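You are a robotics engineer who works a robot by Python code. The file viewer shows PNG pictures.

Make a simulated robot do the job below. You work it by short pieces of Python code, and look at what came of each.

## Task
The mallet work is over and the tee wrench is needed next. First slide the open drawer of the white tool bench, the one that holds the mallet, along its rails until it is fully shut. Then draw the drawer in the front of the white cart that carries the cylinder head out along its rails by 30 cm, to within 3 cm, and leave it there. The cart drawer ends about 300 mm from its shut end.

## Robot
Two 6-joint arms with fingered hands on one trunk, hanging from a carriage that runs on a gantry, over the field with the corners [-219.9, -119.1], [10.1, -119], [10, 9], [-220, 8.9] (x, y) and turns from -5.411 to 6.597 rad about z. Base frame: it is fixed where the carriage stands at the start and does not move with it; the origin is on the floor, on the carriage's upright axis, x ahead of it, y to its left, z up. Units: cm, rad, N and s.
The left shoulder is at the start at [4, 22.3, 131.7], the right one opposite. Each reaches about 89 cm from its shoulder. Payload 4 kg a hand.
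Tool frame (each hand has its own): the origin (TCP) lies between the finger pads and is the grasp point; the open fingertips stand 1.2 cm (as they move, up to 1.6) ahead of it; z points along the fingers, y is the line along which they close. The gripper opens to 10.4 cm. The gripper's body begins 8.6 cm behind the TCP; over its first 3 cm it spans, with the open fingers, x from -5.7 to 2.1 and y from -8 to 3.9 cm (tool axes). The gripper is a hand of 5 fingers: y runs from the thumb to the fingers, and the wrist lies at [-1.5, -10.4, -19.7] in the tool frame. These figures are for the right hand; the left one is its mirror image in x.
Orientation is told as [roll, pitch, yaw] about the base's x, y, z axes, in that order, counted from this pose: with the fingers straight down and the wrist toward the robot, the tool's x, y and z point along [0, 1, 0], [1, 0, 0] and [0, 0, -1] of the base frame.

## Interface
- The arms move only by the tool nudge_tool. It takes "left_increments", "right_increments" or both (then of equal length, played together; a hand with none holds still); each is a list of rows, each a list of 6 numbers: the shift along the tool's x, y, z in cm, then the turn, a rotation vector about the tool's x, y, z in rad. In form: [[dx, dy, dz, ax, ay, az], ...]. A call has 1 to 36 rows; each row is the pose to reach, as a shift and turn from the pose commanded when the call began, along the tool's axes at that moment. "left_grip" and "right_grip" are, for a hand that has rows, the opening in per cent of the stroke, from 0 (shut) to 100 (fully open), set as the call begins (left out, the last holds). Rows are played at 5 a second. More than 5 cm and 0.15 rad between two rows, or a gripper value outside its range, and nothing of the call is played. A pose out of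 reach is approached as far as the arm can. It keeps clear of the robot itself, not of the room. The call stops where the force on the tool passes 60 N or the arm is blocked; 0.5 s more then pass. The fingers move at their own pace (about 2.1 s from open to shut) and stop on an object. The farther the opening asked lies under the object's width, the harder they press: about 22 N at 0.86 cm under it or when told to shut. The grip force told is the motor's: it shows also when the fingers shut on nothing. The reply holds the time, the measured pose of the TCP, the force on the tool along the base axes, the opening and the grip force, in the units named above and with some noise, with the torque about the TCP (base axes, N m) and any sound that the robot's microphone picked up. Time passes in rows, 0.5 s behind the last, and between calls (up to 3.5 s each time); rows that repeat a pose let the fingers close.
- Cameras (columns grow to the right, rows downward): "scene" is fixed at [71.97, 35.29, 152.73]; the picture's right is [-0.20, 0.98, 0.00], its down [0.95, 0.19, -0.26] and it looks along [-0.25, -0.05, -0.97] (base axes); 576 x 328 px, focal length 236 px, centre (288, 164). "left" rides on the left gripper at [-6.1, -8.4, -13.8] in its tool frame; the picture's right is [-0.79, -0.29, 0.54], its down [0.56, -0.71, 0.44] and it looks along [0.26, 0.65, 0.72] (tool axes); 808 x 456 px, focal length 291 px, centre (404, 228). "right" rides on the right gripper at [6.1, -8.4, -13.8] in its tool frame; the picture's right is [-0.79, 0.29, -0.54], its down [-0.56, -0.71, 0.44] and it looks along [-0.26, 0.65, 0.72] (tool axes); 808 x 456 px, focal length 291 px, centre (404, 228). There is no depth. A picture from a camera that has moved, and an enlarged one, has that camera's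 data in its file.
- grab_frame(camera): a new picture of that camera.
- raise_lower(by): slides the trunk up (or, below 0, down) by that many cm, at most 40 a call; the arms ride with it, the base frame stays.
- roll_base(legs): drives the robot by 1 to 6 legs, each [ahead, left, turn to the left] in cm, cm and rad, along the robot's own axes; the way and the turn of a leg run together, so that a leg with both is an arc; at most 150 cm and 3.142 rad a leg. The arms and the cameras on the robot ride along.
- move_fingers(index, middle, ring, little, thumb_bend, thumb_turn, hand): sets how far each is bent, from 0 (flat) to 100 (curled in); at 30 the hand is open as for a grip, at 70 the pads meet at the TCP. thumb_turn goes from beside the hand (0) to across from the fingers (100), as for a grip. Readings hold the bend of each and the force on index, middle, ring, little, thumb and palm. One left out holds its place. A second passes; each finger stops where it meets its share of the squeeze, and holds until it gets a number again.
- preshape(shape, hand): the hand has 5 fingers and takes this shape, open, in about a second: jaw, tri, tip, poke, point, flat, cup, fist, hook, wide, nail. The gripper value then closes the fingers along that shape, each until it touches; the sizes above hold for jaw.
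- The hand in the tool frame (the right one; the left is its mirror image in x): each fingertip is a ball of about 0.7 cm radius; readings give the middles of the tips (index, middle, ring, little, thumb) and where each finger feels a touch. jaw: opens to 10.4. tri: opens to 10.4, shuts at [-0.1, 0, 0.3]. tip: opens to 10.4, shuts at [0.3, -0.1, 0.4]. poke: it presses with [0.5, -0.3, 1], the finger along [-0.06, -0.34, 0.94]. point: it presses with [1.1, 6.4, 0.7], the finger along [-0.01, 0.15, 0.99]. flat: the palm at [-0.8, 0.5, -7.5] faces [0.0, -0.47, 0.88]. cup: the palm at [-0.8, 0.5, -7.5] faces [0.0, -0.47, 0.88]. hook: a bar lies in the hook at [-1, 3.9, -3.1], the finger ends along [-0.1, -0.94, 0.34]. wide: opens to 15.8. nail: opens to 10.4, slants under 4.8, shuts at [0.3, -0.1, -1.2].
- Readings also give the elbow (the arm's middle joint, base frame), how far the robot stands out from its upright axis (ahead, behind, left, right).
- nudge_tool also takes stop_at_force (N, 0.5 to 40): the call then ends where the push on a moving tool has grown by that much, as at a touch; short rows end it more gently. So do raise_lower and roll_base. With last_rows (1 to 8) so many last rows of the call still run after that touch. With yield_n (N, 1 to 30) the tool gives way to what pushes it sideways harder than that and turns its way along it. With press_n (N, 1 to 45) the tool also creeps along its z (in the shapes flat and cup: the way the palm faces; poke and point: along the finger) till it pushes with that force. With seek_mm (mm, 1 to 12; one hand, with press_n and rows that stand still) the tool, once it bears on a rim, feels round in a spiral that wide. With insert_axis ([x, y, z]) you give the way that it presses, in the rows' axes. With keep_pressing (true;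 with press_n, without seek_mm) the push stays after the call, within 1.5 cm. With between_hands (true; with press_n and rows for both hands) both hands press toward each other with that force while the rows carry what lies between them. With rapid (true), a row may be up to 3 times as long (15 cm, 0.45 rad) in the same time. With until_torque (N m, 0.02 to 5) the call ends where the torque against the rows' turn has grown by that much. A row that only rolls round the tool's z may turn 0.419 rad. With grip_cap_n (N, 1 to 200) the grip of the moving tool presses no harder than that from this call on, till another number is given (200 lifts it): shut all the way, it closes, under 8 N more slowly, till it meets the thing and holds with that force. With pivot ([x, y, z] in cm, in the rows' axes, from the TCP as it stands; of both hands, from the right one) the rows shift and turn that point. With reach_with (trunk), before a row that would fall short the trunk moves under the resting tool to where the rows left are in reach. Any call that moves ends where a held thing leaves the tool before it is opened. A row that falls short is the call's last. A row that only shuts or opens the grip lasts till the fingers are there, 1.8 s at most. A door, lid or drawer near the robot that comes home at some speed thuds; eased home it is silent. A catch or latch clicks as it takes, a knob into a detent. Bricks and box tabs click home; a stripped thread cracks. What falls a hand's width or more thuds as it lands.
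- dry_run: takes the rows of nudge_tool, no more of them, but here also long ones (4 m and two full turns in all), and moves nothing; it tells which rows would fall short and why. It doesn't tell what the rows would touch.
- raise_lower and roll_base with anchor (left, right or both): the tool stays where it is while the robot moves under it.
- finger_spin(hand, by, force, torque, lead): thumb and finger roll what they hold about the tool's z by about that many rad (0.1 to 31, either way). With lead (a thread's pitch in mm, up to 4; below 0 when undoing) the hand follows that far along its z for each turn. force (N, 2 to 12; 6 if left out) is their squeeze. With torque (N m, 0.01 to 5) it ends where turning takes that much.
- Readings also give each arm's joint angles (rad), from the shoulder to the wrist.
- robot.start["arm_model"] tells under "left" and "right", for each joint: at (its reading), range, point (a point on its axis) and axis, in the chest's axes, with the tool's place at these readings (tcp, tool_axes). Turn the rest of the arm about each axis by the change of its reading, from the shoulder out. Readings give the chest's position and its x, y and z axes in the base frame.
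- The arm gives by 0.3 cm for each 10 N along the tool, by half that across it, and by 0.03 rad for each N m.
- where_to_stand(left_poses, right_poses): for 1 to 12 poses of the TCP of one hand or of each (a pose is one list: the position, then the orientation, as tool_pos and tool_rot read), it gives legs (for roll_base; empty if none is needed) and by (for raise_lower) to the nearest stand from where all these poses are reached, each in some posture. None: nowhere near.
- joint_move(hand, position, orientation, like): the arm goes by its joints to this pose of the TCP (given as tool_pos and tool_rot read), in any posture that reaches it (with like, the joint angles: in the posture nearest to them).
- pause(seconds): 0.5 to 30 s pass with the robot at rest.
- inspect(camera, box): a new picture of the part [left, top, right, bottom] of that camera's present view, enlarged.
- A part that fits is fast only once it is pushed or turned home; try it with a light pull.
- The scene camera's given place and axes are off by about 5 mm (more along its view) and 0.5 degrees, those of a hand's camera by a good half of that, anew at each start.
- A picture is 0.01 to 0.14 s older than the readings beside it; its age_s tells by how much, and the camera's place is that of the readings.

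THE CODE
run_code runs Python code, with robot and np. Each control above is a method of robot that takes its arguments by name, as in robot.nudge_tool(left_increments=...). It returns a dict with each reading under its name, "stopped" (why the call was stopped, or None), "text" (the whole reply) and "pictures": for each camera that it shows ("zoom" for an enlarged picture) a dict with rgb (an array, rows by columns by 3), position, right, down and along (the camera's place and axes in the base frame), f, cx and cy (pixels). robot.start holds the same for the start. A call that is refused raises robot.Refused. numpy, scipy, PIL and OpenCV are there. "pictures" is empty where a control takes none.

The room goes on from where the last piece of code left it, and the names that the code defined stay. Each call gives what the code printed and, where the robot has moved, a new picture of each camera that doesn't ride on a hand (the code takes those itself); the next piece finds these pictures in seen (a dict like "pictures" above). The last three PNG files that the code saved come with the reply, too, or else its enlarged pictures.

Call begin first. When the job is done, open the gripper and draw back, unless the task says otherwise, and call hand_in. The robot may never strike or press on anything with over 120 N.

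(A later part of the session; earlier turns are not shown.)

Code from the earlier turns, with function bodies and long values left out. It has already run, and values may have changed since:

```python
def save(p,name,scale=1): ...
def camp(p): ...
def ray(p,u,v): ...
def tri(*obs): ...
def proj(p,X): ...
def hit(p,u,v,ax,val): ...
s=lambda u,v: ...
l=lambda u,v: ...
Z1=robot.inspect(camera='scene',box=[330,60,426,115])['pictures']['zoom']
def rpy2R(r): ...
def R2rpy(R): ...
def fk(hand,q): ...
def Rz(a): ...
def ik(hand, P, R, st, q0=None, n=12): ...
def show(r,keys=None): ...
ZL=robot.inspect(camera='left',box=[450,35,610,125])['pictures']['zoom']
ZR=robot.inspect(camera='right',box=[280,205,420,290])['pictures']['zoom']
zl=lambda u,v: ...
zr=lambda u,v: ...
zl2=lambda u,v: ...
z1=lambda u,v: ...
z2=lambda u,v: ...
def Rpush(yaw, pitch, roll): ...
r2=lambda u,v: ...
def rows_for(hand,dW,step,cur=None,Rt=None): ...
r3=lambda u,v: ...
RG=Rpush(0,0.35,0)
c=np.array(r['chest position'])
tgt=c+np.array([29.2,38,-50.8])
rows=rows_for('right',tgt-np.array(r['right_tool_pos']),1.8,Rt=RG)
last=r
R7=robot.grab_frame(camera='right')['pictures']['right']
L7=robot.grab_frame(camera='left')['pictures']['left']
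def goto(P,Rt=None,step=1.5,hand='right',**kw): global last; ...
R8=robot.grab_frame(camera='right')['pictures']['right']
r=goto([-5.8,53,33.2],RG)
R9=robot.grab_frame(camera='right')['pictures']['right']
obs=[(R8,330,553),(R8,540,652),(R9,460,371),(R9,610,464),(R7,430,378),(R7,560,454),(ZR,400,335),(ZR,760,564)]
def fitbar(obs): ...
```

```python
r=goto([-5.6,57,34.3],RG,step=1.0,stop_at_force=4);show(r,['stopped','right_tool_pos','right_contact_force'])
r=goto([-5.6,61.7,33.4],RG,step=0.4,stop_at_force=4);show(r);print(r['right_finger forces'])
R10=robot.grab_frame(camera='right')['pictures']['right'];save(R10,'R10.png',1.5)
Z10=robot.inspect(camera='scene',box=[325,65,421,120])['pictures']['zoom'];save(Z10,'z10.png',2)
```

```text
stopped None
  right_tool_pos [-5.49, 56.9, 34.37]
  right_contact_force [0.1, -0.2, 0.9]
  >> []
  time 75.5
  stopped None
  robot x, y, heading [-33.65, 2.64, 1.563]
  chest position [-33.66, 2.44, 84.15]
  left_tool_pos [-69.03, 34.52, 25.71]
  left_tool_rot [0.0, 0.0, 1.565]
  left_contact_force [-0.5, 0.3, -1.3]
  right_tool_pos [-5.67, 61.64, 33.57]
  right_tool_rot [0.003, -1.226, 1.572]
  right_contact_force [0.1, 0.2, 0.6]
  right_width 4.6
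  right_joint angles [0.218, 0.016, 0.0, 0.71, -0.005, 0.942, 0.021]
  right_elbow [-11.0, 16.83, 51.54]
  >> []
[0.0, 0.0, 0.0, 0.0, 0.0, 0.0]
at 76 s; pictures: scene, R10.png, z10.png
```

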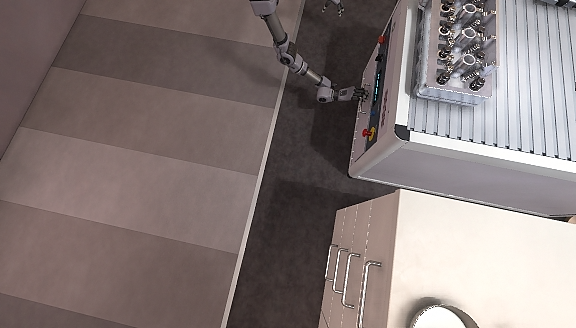

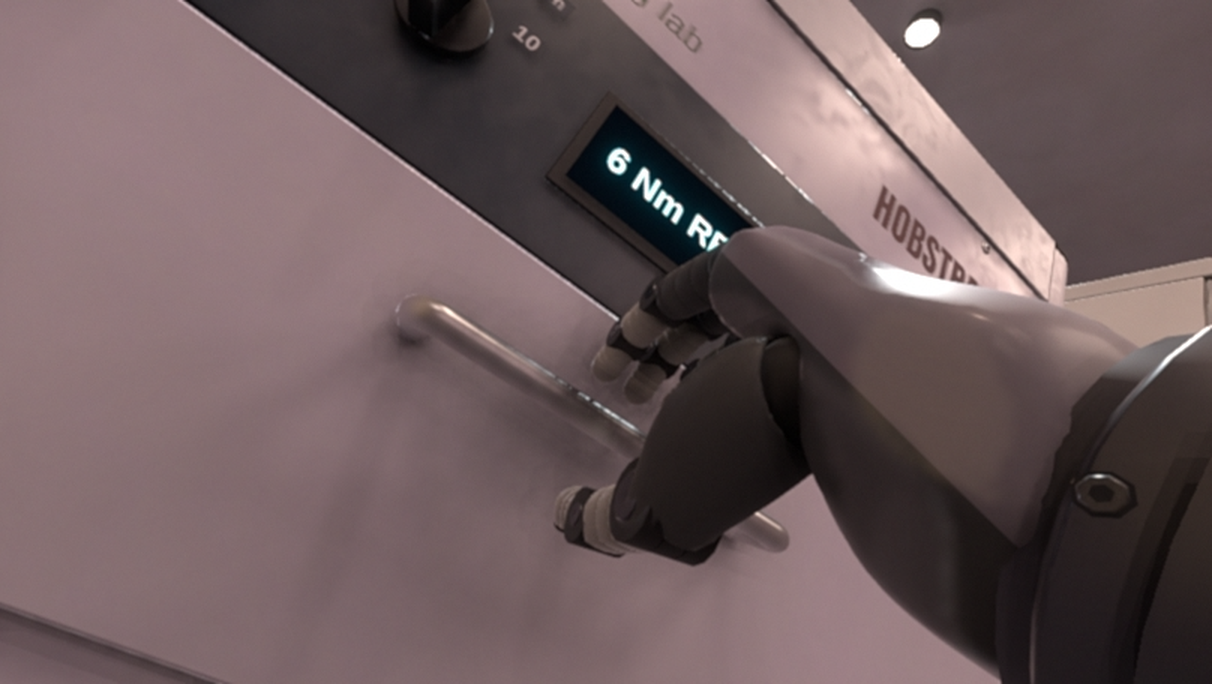

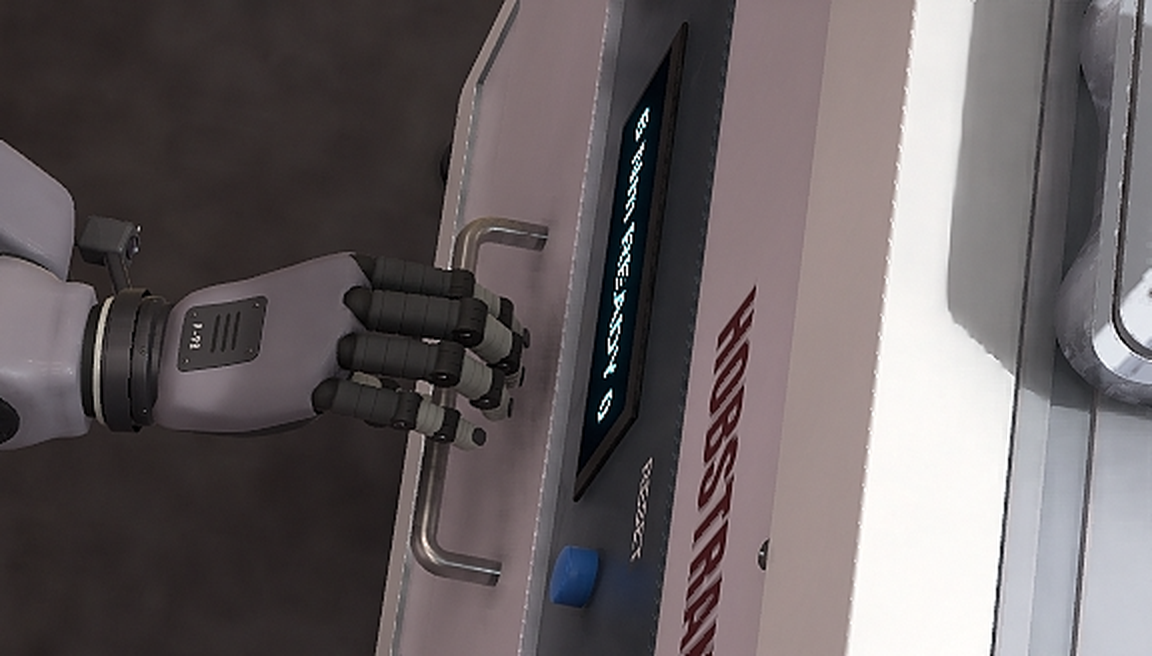

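```python
fb=fitbar(obs+[(R10,470,338),(R10,600,420)]);print(fb)
Rt=rpy2R(last['right_tool_rot']);print('bar in tool',Rt.T@(np.r_[-5.6,fb[0]]-np.array(last['right_tool_pos'])))
r=robot.nudge_tool(right_increments=[[0]*6]*8,right_grip=0);last=r;show(r);print(r['right_finger forces'],r['right_grasp_force'],r['right_fingertips'],r['right_wrist_torque'])
R11=robot.grab_frame(camera='right')['pictures']['right'];save(R11,'R11.png',1.5)
Z11=robot.inspect(camera='scene',box=[325,65,421,120])['pictures']['zoom'];save(Z11,'z11.png',2)
```

```text
(array([61.21, 33.72]), array([-0.08, -0.23, -0.12, -0.13,  0.13,  0.27,  0.08,  0.04,  0.02,
        0.07]))
bar in tool [-0.06811564 -0.00419888 -0.45567821]
  time 79.0
  stopped None
  robot x, y, heading [-33.65, 2.64, 1.563]
  chest position [-33.67, 2.47, 84.15]
  left_tool_pos [-69.04, 34.56, 25.72]
  left_tool_rot [0.0, 0.0, 1.565]
  left_contact_force [0.3, 0.1, 0.0]
  right_tool_pos [-5.61, 61.82, 33.22]
  right_tool_rot [-0.034, -1.216, 1.603]
  right_contact_force [0.8, 4.3, -0.1]
  right_width 0.0
  right_joint angles [0.22, 0.016, 0.0, 0.709, -0.009, 0.932, 0.012]
  right_elbow [-11.0, 16.83, 51.54]
  >> []
[8.3, 3.9, 2.8, 6.0, 22.1, 0.0] 22.0 [[0.61, 0.5, 0.33], [-0.95, 0.21, 0.36], [-2.59, 0.7, -0.01], [-4.51, 0.79, -1.21], [0.03, -0.77, 0.19]] [0.06, -0.28, -0.01]
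at 79 s; pictures: scene, R11.png, z11.png
```

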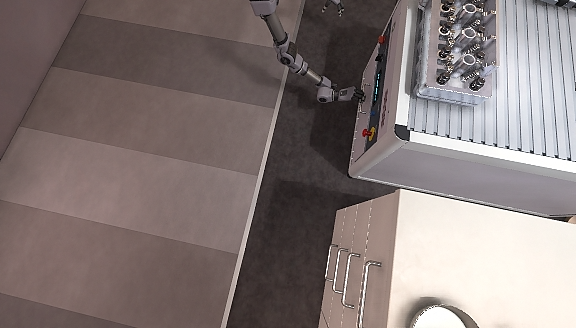

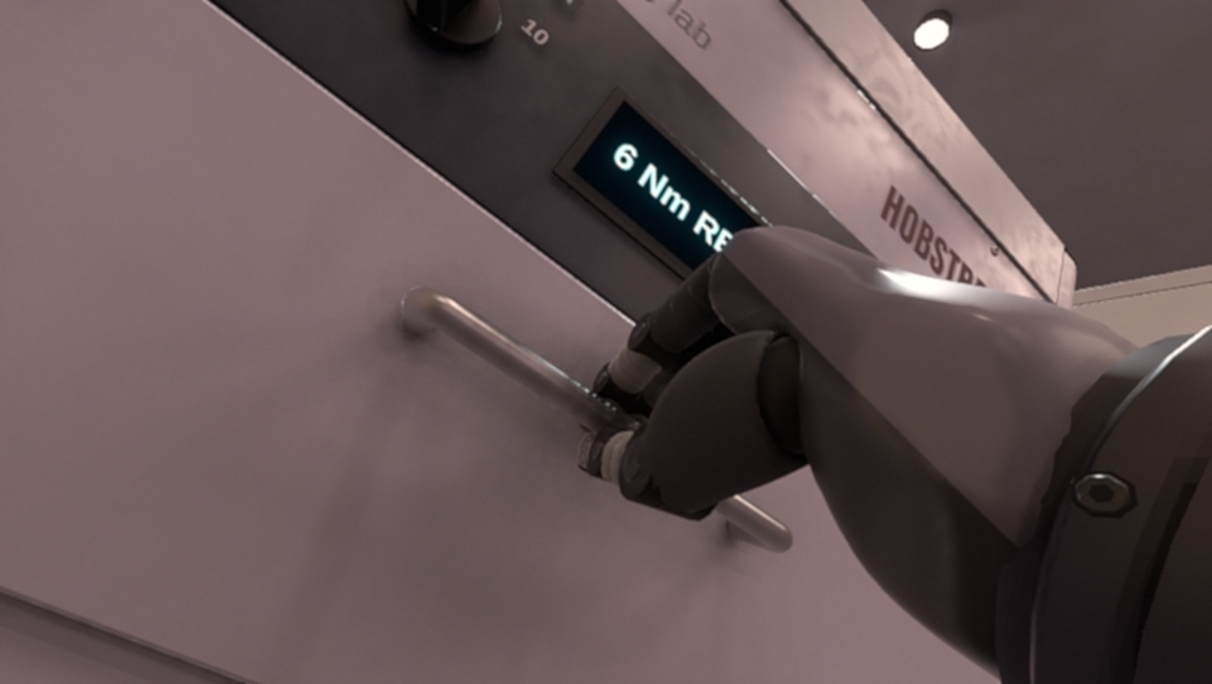

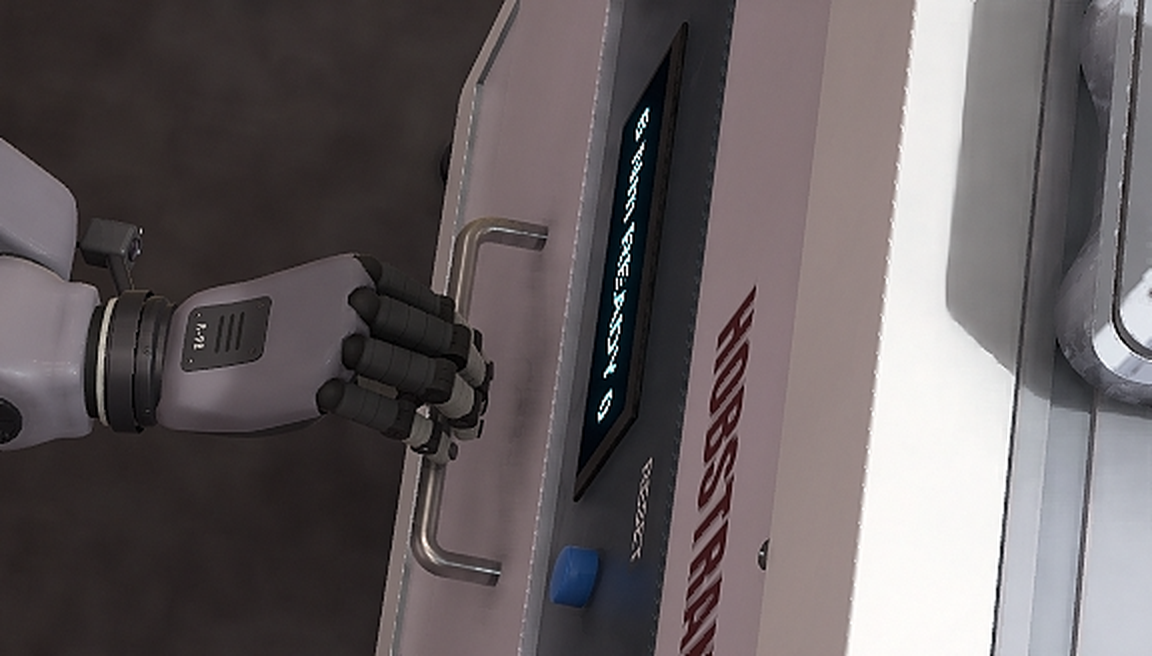

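```python
P_shut=np.array(last['right_tool_pos'])
def pull(dW,step,**kw):
    global last
    d=RG.T@np.array(dW,float);n=max(1,int(np.ceil(np.linalg.norm(d)/step)))
    rows=[np.r_[d*k/n,0,0,0].tolist() for k in range(1,n+1)]
    r=robot.nudge_tool(right_increments=rows,**kw);last=r;return r
r=pull([0,-5,0],0.3,stop_at_force=20);show(r);print(r['right_finger forces'],r['right_fingertips'],r['right_wrist_torque'])
R12=robot.grab_frame(camera='right')['pictures']['right'];save(R12,'R12.png',1.5)
Z12=robot.inspect(camera='scene',box=[325,65,421,120])['pictures']['zoom'];save(Z12,'z12.png',2)
```

```text
time 82.8
  stopped None
  robot x, y, heading [-33.65, 2.64, 1.563]
  chest position [-33.67, 2.46, 84.15]
  left_tool_pos [-69.04, 34.54, 25.71]
  left_tool_rot [0.0, 0.0, 1.565]
  left_contact_force [0.0, 0.7, 0.4]
  right_tool_pos [-5.66, 56.68, 33.21]
  right_tool_rot [-0.018, -1.213, 1.588]
  right_contact_force [0.5, 3.5, 0.2]
  right_width 0.0
  right_joint angles [0.035, 0.019, 0.0, 0.949, -0.007, 0.874, 0.019]
  right_elbow [-10.99, 10.37, 49.79]
  >> []
[8.3, 3.3, 4.0, 1.6, 19.3, 0.1] [[0.56, 0.42, 0.27], [-1.03, 0.18, 0.33], [-2.6, 0.55, 0.06], [-4.51, 0.95, -1.31], [-0.03, -0.73, 0.21]] [0.03, -0.13, 0.05]
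at 83 s; pictures: scene, R12.png, z12.png
```

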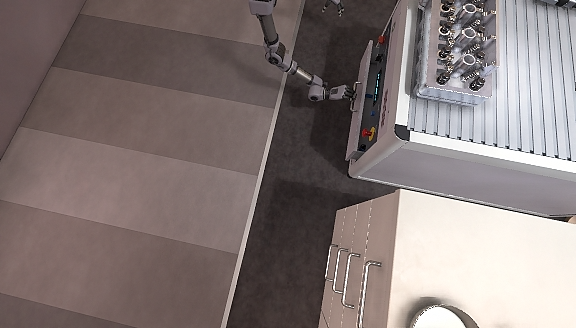

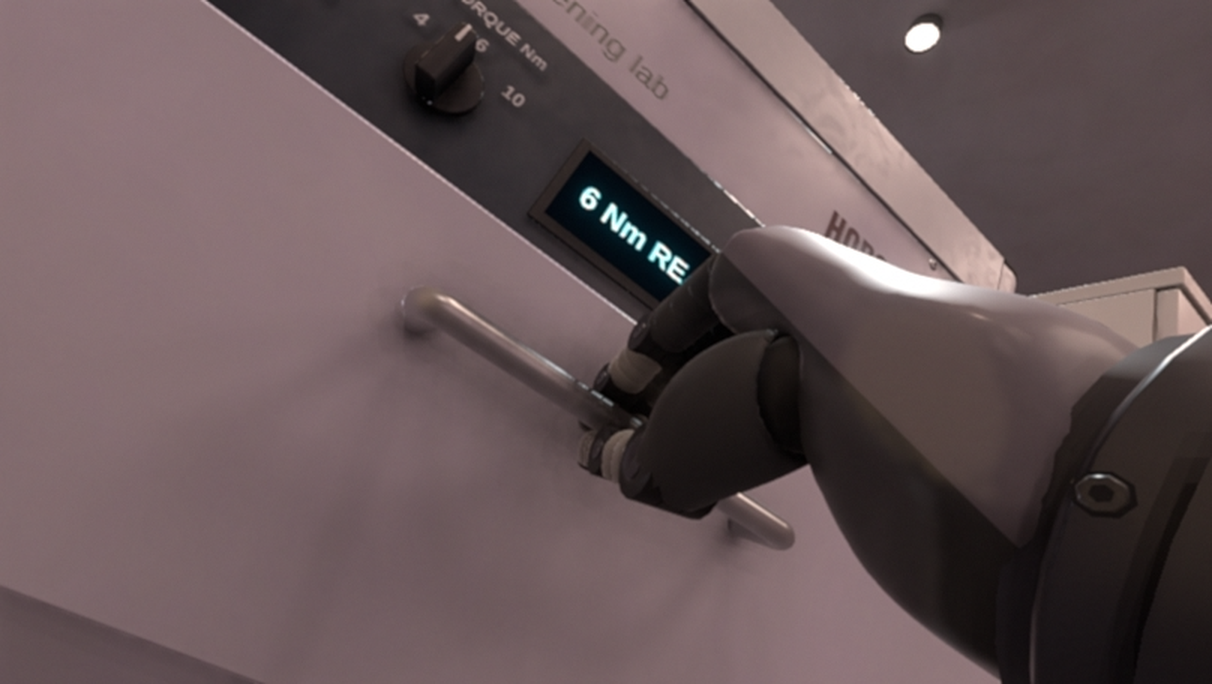

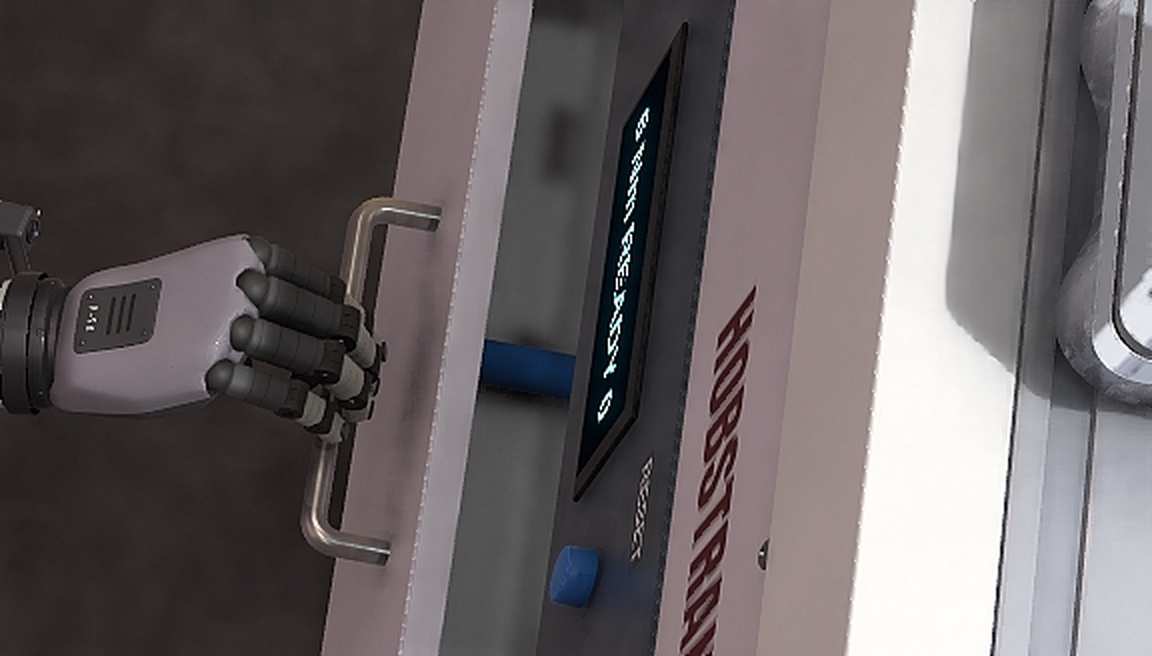

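```python
r=pull([0,-13,0],0.45,stop_at_force=15);show(r,['stopped','right_tool_pos','right_tool_rot','right_contact_force','right_finger forces'])
if r['stopped'] is None and np.abs(np.array(r['right_contact_force'])[[0,2]]).max()<10:
    rem=30-(P_shut[1]-r['right_tool_pos'][1])
    r=pull([0,-rem,0],0.4,stop_at_force=15);show(r);print(r['right_finger forces'],r['right_fingertips'])
print('out',P_shut-np.array(last['right_tool_pos']))
R13=robot.grab_frame(camera='right')['pictures']['right'];save(R13,'R13.png',1.5)
Z13=robot.inspect(camera='scene',box=[220,10,440,180])['pictures']['zoom'];save(Z13,'z13.png',2)
```

```text
stopped None
  right_tool_pos [-5.59, 43.63, 33.28]
  right_tool_rot [-0.019, -1.212, 1.591]
  right_contact_force [1.1, 3.3, 0.5]
  right_finger forces [8.1, 2.5, 4.1, 1.8, 18.7, 0.0]
  >> []
  time 95.5
  stopped None
  robot x, y, heading [-33.65, 2.64, 1.563]
  chest position [-33.65, 2.47, 84.15]
  left_tool_pos [-69.01, 34.56, 25.71]
  left_tool_rot [0.0, 0.0, 1.565]
  left_contact_force [0.0, 0.0, 0.8]
  right_tool_pos [-5.6, 32.0, 33.09]
  right_tool_rot [-0.022, -1.211, 1.595]
  right_contact_force [1.2, 3.3, -0.2]
  right_width 0.0
  right_joint angles [-0.59, 0.026, 0.0, 1.395, 0.01, 1.056, 0.007]
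  right_elbow [-10.61, -10.35, 53.77]
  >> []
[7.1, 2.0, 4.3, 2.8, 18.5, 0.0] [[0.56, 0.42, 0.27], [-0.98, 0.17, 0.4], [-2.7, 0.62, -0.14], [-4.51, 0.95, -1.31], [-0.03, -0.73, 0.21]]
out [-1.000e-02  2.982e+01  1.300e-01]
at 96 s; pictures: scene, R13.png, z13.png
```

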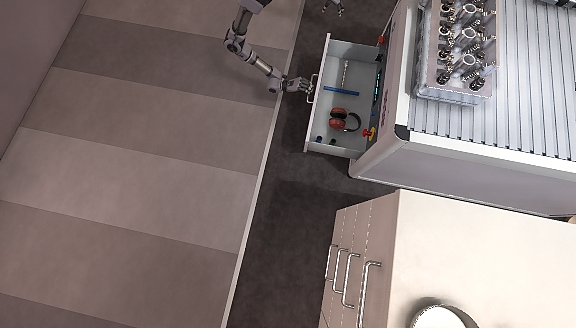

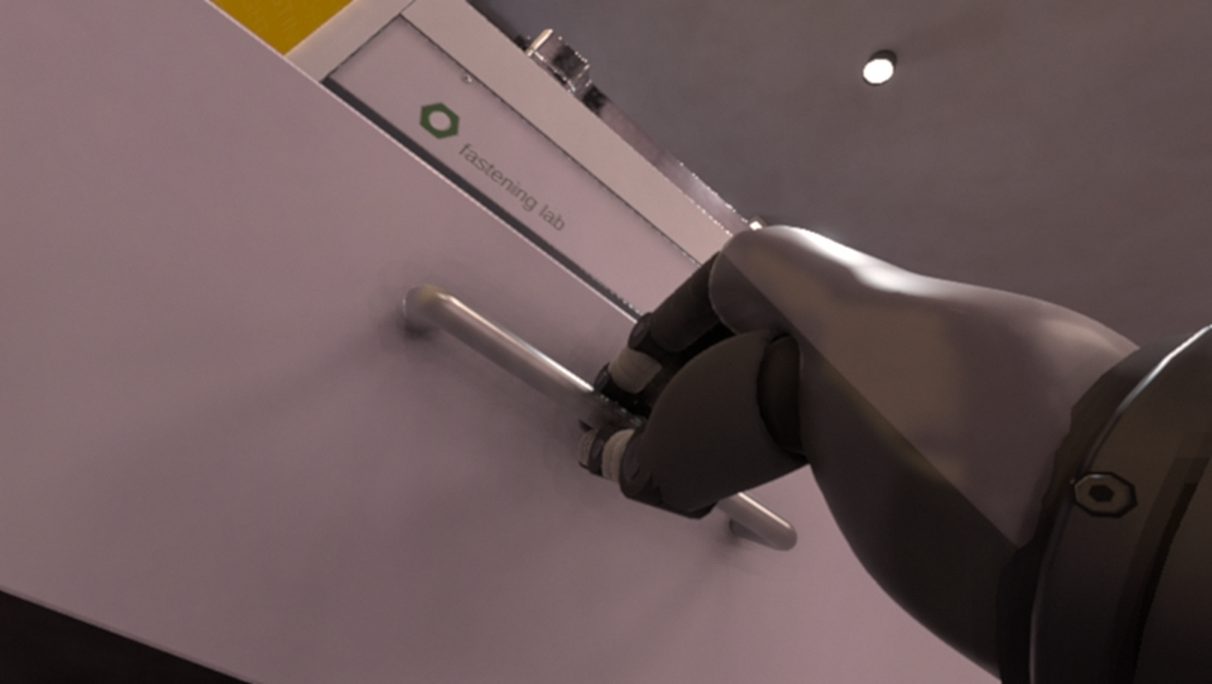

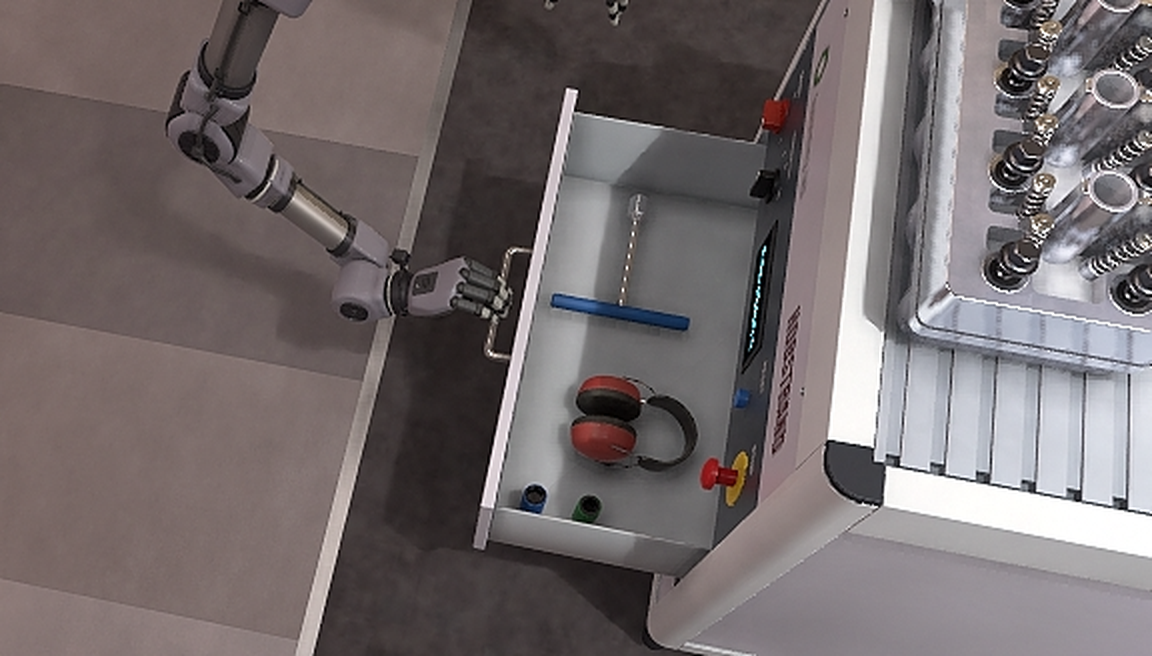

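```python
r=robot.nudge_tool(right_increments=[[0]*6]*8,right_grip=45);last=r;show(r,['stopped','right_tool_pos','right_width','right_contact_force','right_finger forces'])
if r['right_width']>4 and max(r['right_finger forces'])<1:
    r=pull([0,-8.3,0.3],0.5,stop_at_force=3);show(r)
R14=robot.grab_frame(camera='right')['pictures']['right'];save(R14,'R14.png',1.5)
```

```text
stopped None
  right_tool_pos [-5.74, 31.87, 33.35]
  right_width 4.74
  right_contact_force [-0.3, 0.2, 0.1]
  right_finger forces [0.1, 0.0, 0.0, 0.0, 0.1, 0.0]
  >> []
  time 102.7
  stopped None
  robot x, y, heading [-33.65, 2.64, 1.563]
  chest position [-33.66, 2.41, 84.15]
  left_tool_pos [-68.98, 34.52, 25.69]
  left_tool_rot [0.0, 0.0, 1.565]
  left_contact_force [0.4, -0.4, 0.2]
  right_tool_pos [-5.66, 23.4, 33.88]
  right_tool_rot [-0.007, -1.216, 1.577]
  right_contact_force [0.1, -0.3, -0.2]
  right_width 4.74
  right_joint angles [-0.759, 0.024, 0.0, 1.419, 0.014, 1.203, 0.007]
  right_elbow [-10.73, -15.13, 57.02]
  >> []
at 103 s; pictures: scene, R14.png
```

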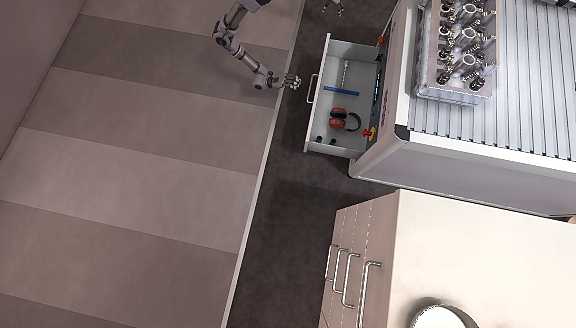

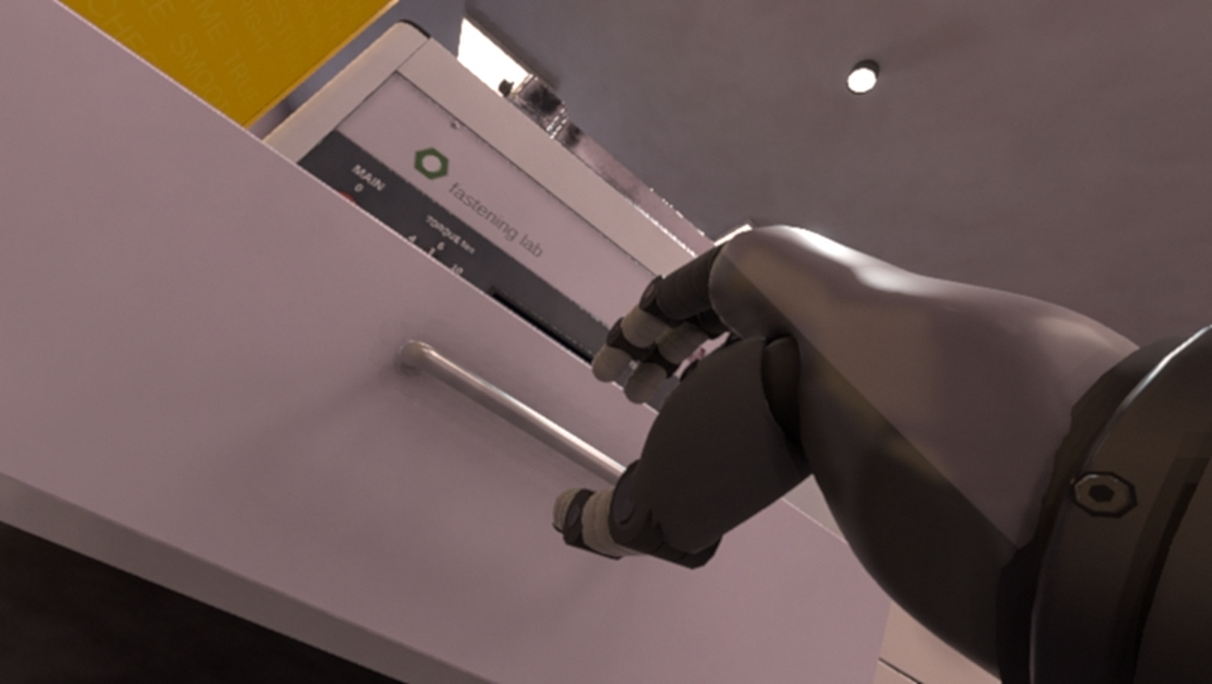

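```python
r=robot.roll_base(legs=[[-20,0,0]]);last=r
r=robot.raise_lower(by=35);last=r
r=robot.nudge_tool(right_increments=[[0]*6]*6,right_grip=100);last=r
r=robot.pause(seconds=5);last=r;show(r)
Z15=robot.inspect(camera='scene',box=[270,62,366,117])['pictures']['zoom'];save(Z15,'z15.png',2)
Z16=robot.inspect(camera='scene',box=[300,185,440,328])['pictures']['zoom'];save(Z16,'z16.png',2)
R15=robot.grab_frame(camera='right')['pictures']['right'];save(R15,'R15.png',1.5)
```

```text
time 120.8
  stopped None
  robot x, y, heading [-34.09, -17.81, 1.564]
  chest position [-33.81, -17.79, 119.07]
  left_tool_pos [-69.16, 14.4, 60.68]
  left_tool_rot [-0.001, 0.001, 1.563]
  left_contact_force [1.5, 0.4, -0.3]
  right_tool_pos [-5.8, 3.4, 68.8]
  right_tool_rot [-0.007, -1.215, 1.577]
  right_contact_force [0.3, 0.6, 0.2]
  right_width 9.91
  right_joint angles [-0.759, 0.024, 0.0, 1.419, 0.014, 1.201, 0.007]
  right_elbow [-10.89, -35.24, 92.02]
  >> []
at 121 s; pictures: scene, z15.png, z16.png, R15.png
```

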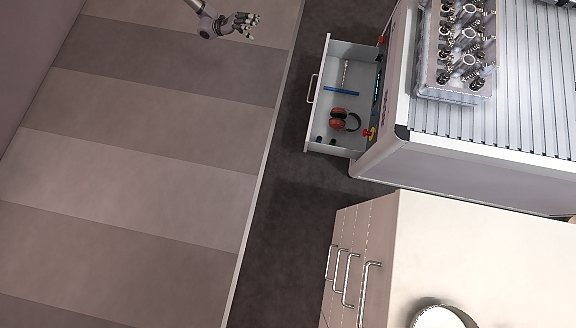

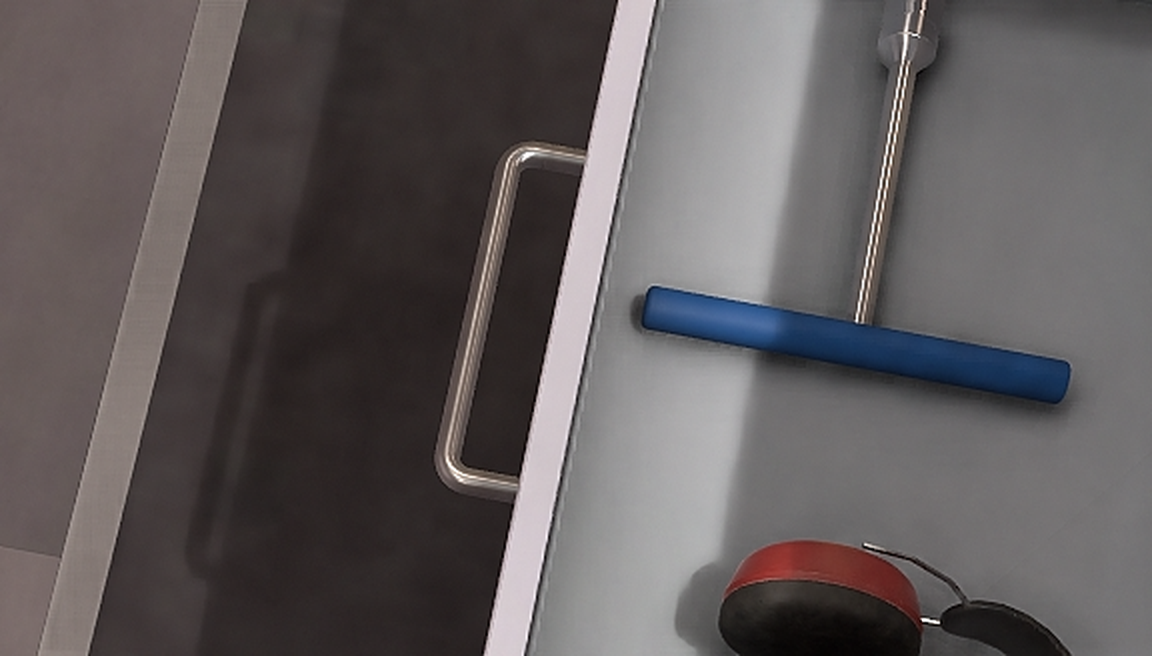

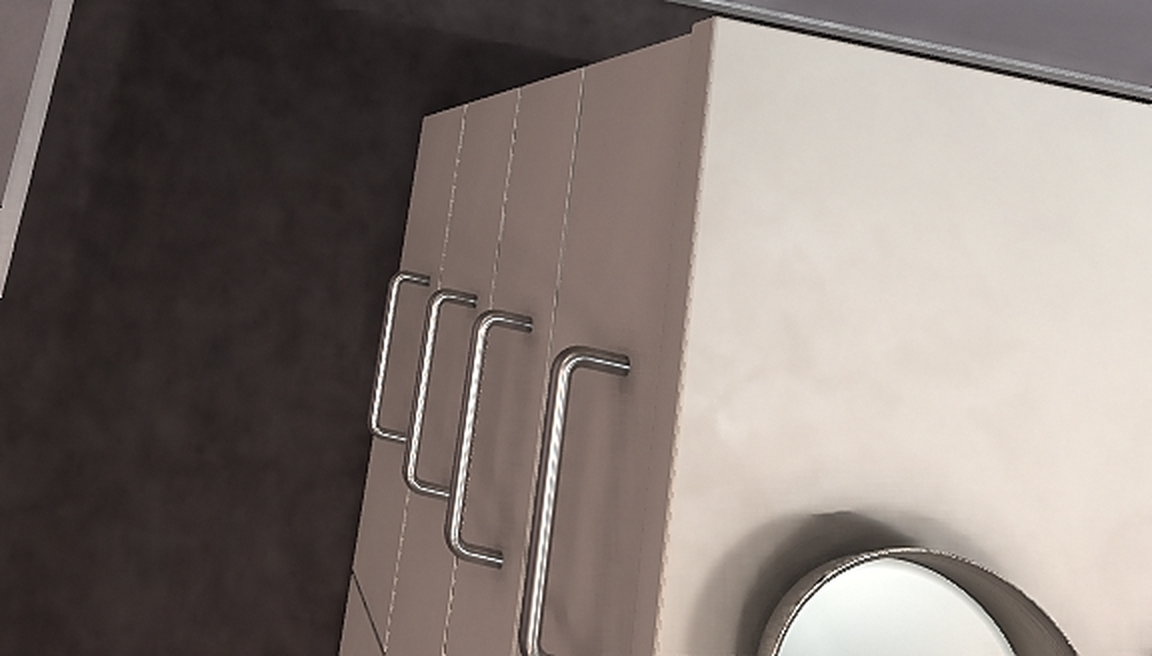

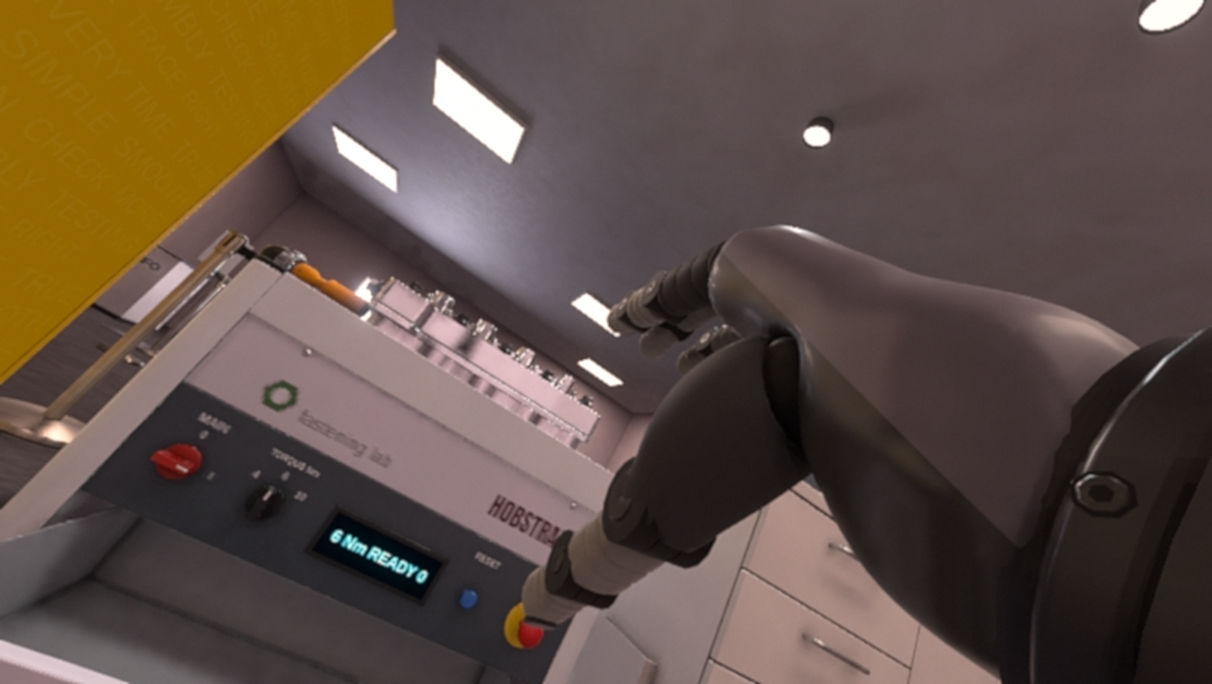

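```python
a=hit(Z1,388/2,450/2,2,33.7);b=hit(Z15,476/2,320/2,2,33.7);print('bar shut',a,'bar now',b,'out',round(a[1]-b[1],2))
print('corner',hit(Z1,412/2,292/2,2,33.7),hit(Z15,517/2,158/2,2,33.7))
print('hand cam',fitbar([(R14,460/1,374),(R14,610,468),(R13,470,332),(R13,570,389),(Z15,476*0.75,320*0.75)]))
```

```text
bar shut [-5.11 62.12 33.7 ] bar now [-4.73 32.1  33.7 ] out 30.02
corner [-13.78  62.21  33.7 ] [-13.87  32.46  33.7 ]
hand cam (array([32.11, 33.91]), array([ 0.07,  0.02, -0.18,  0.09, -0.01]))
at 121 s; pictures: none, as the robot has not moved
```

Request:
hand_in()

```text
Handed in.
```

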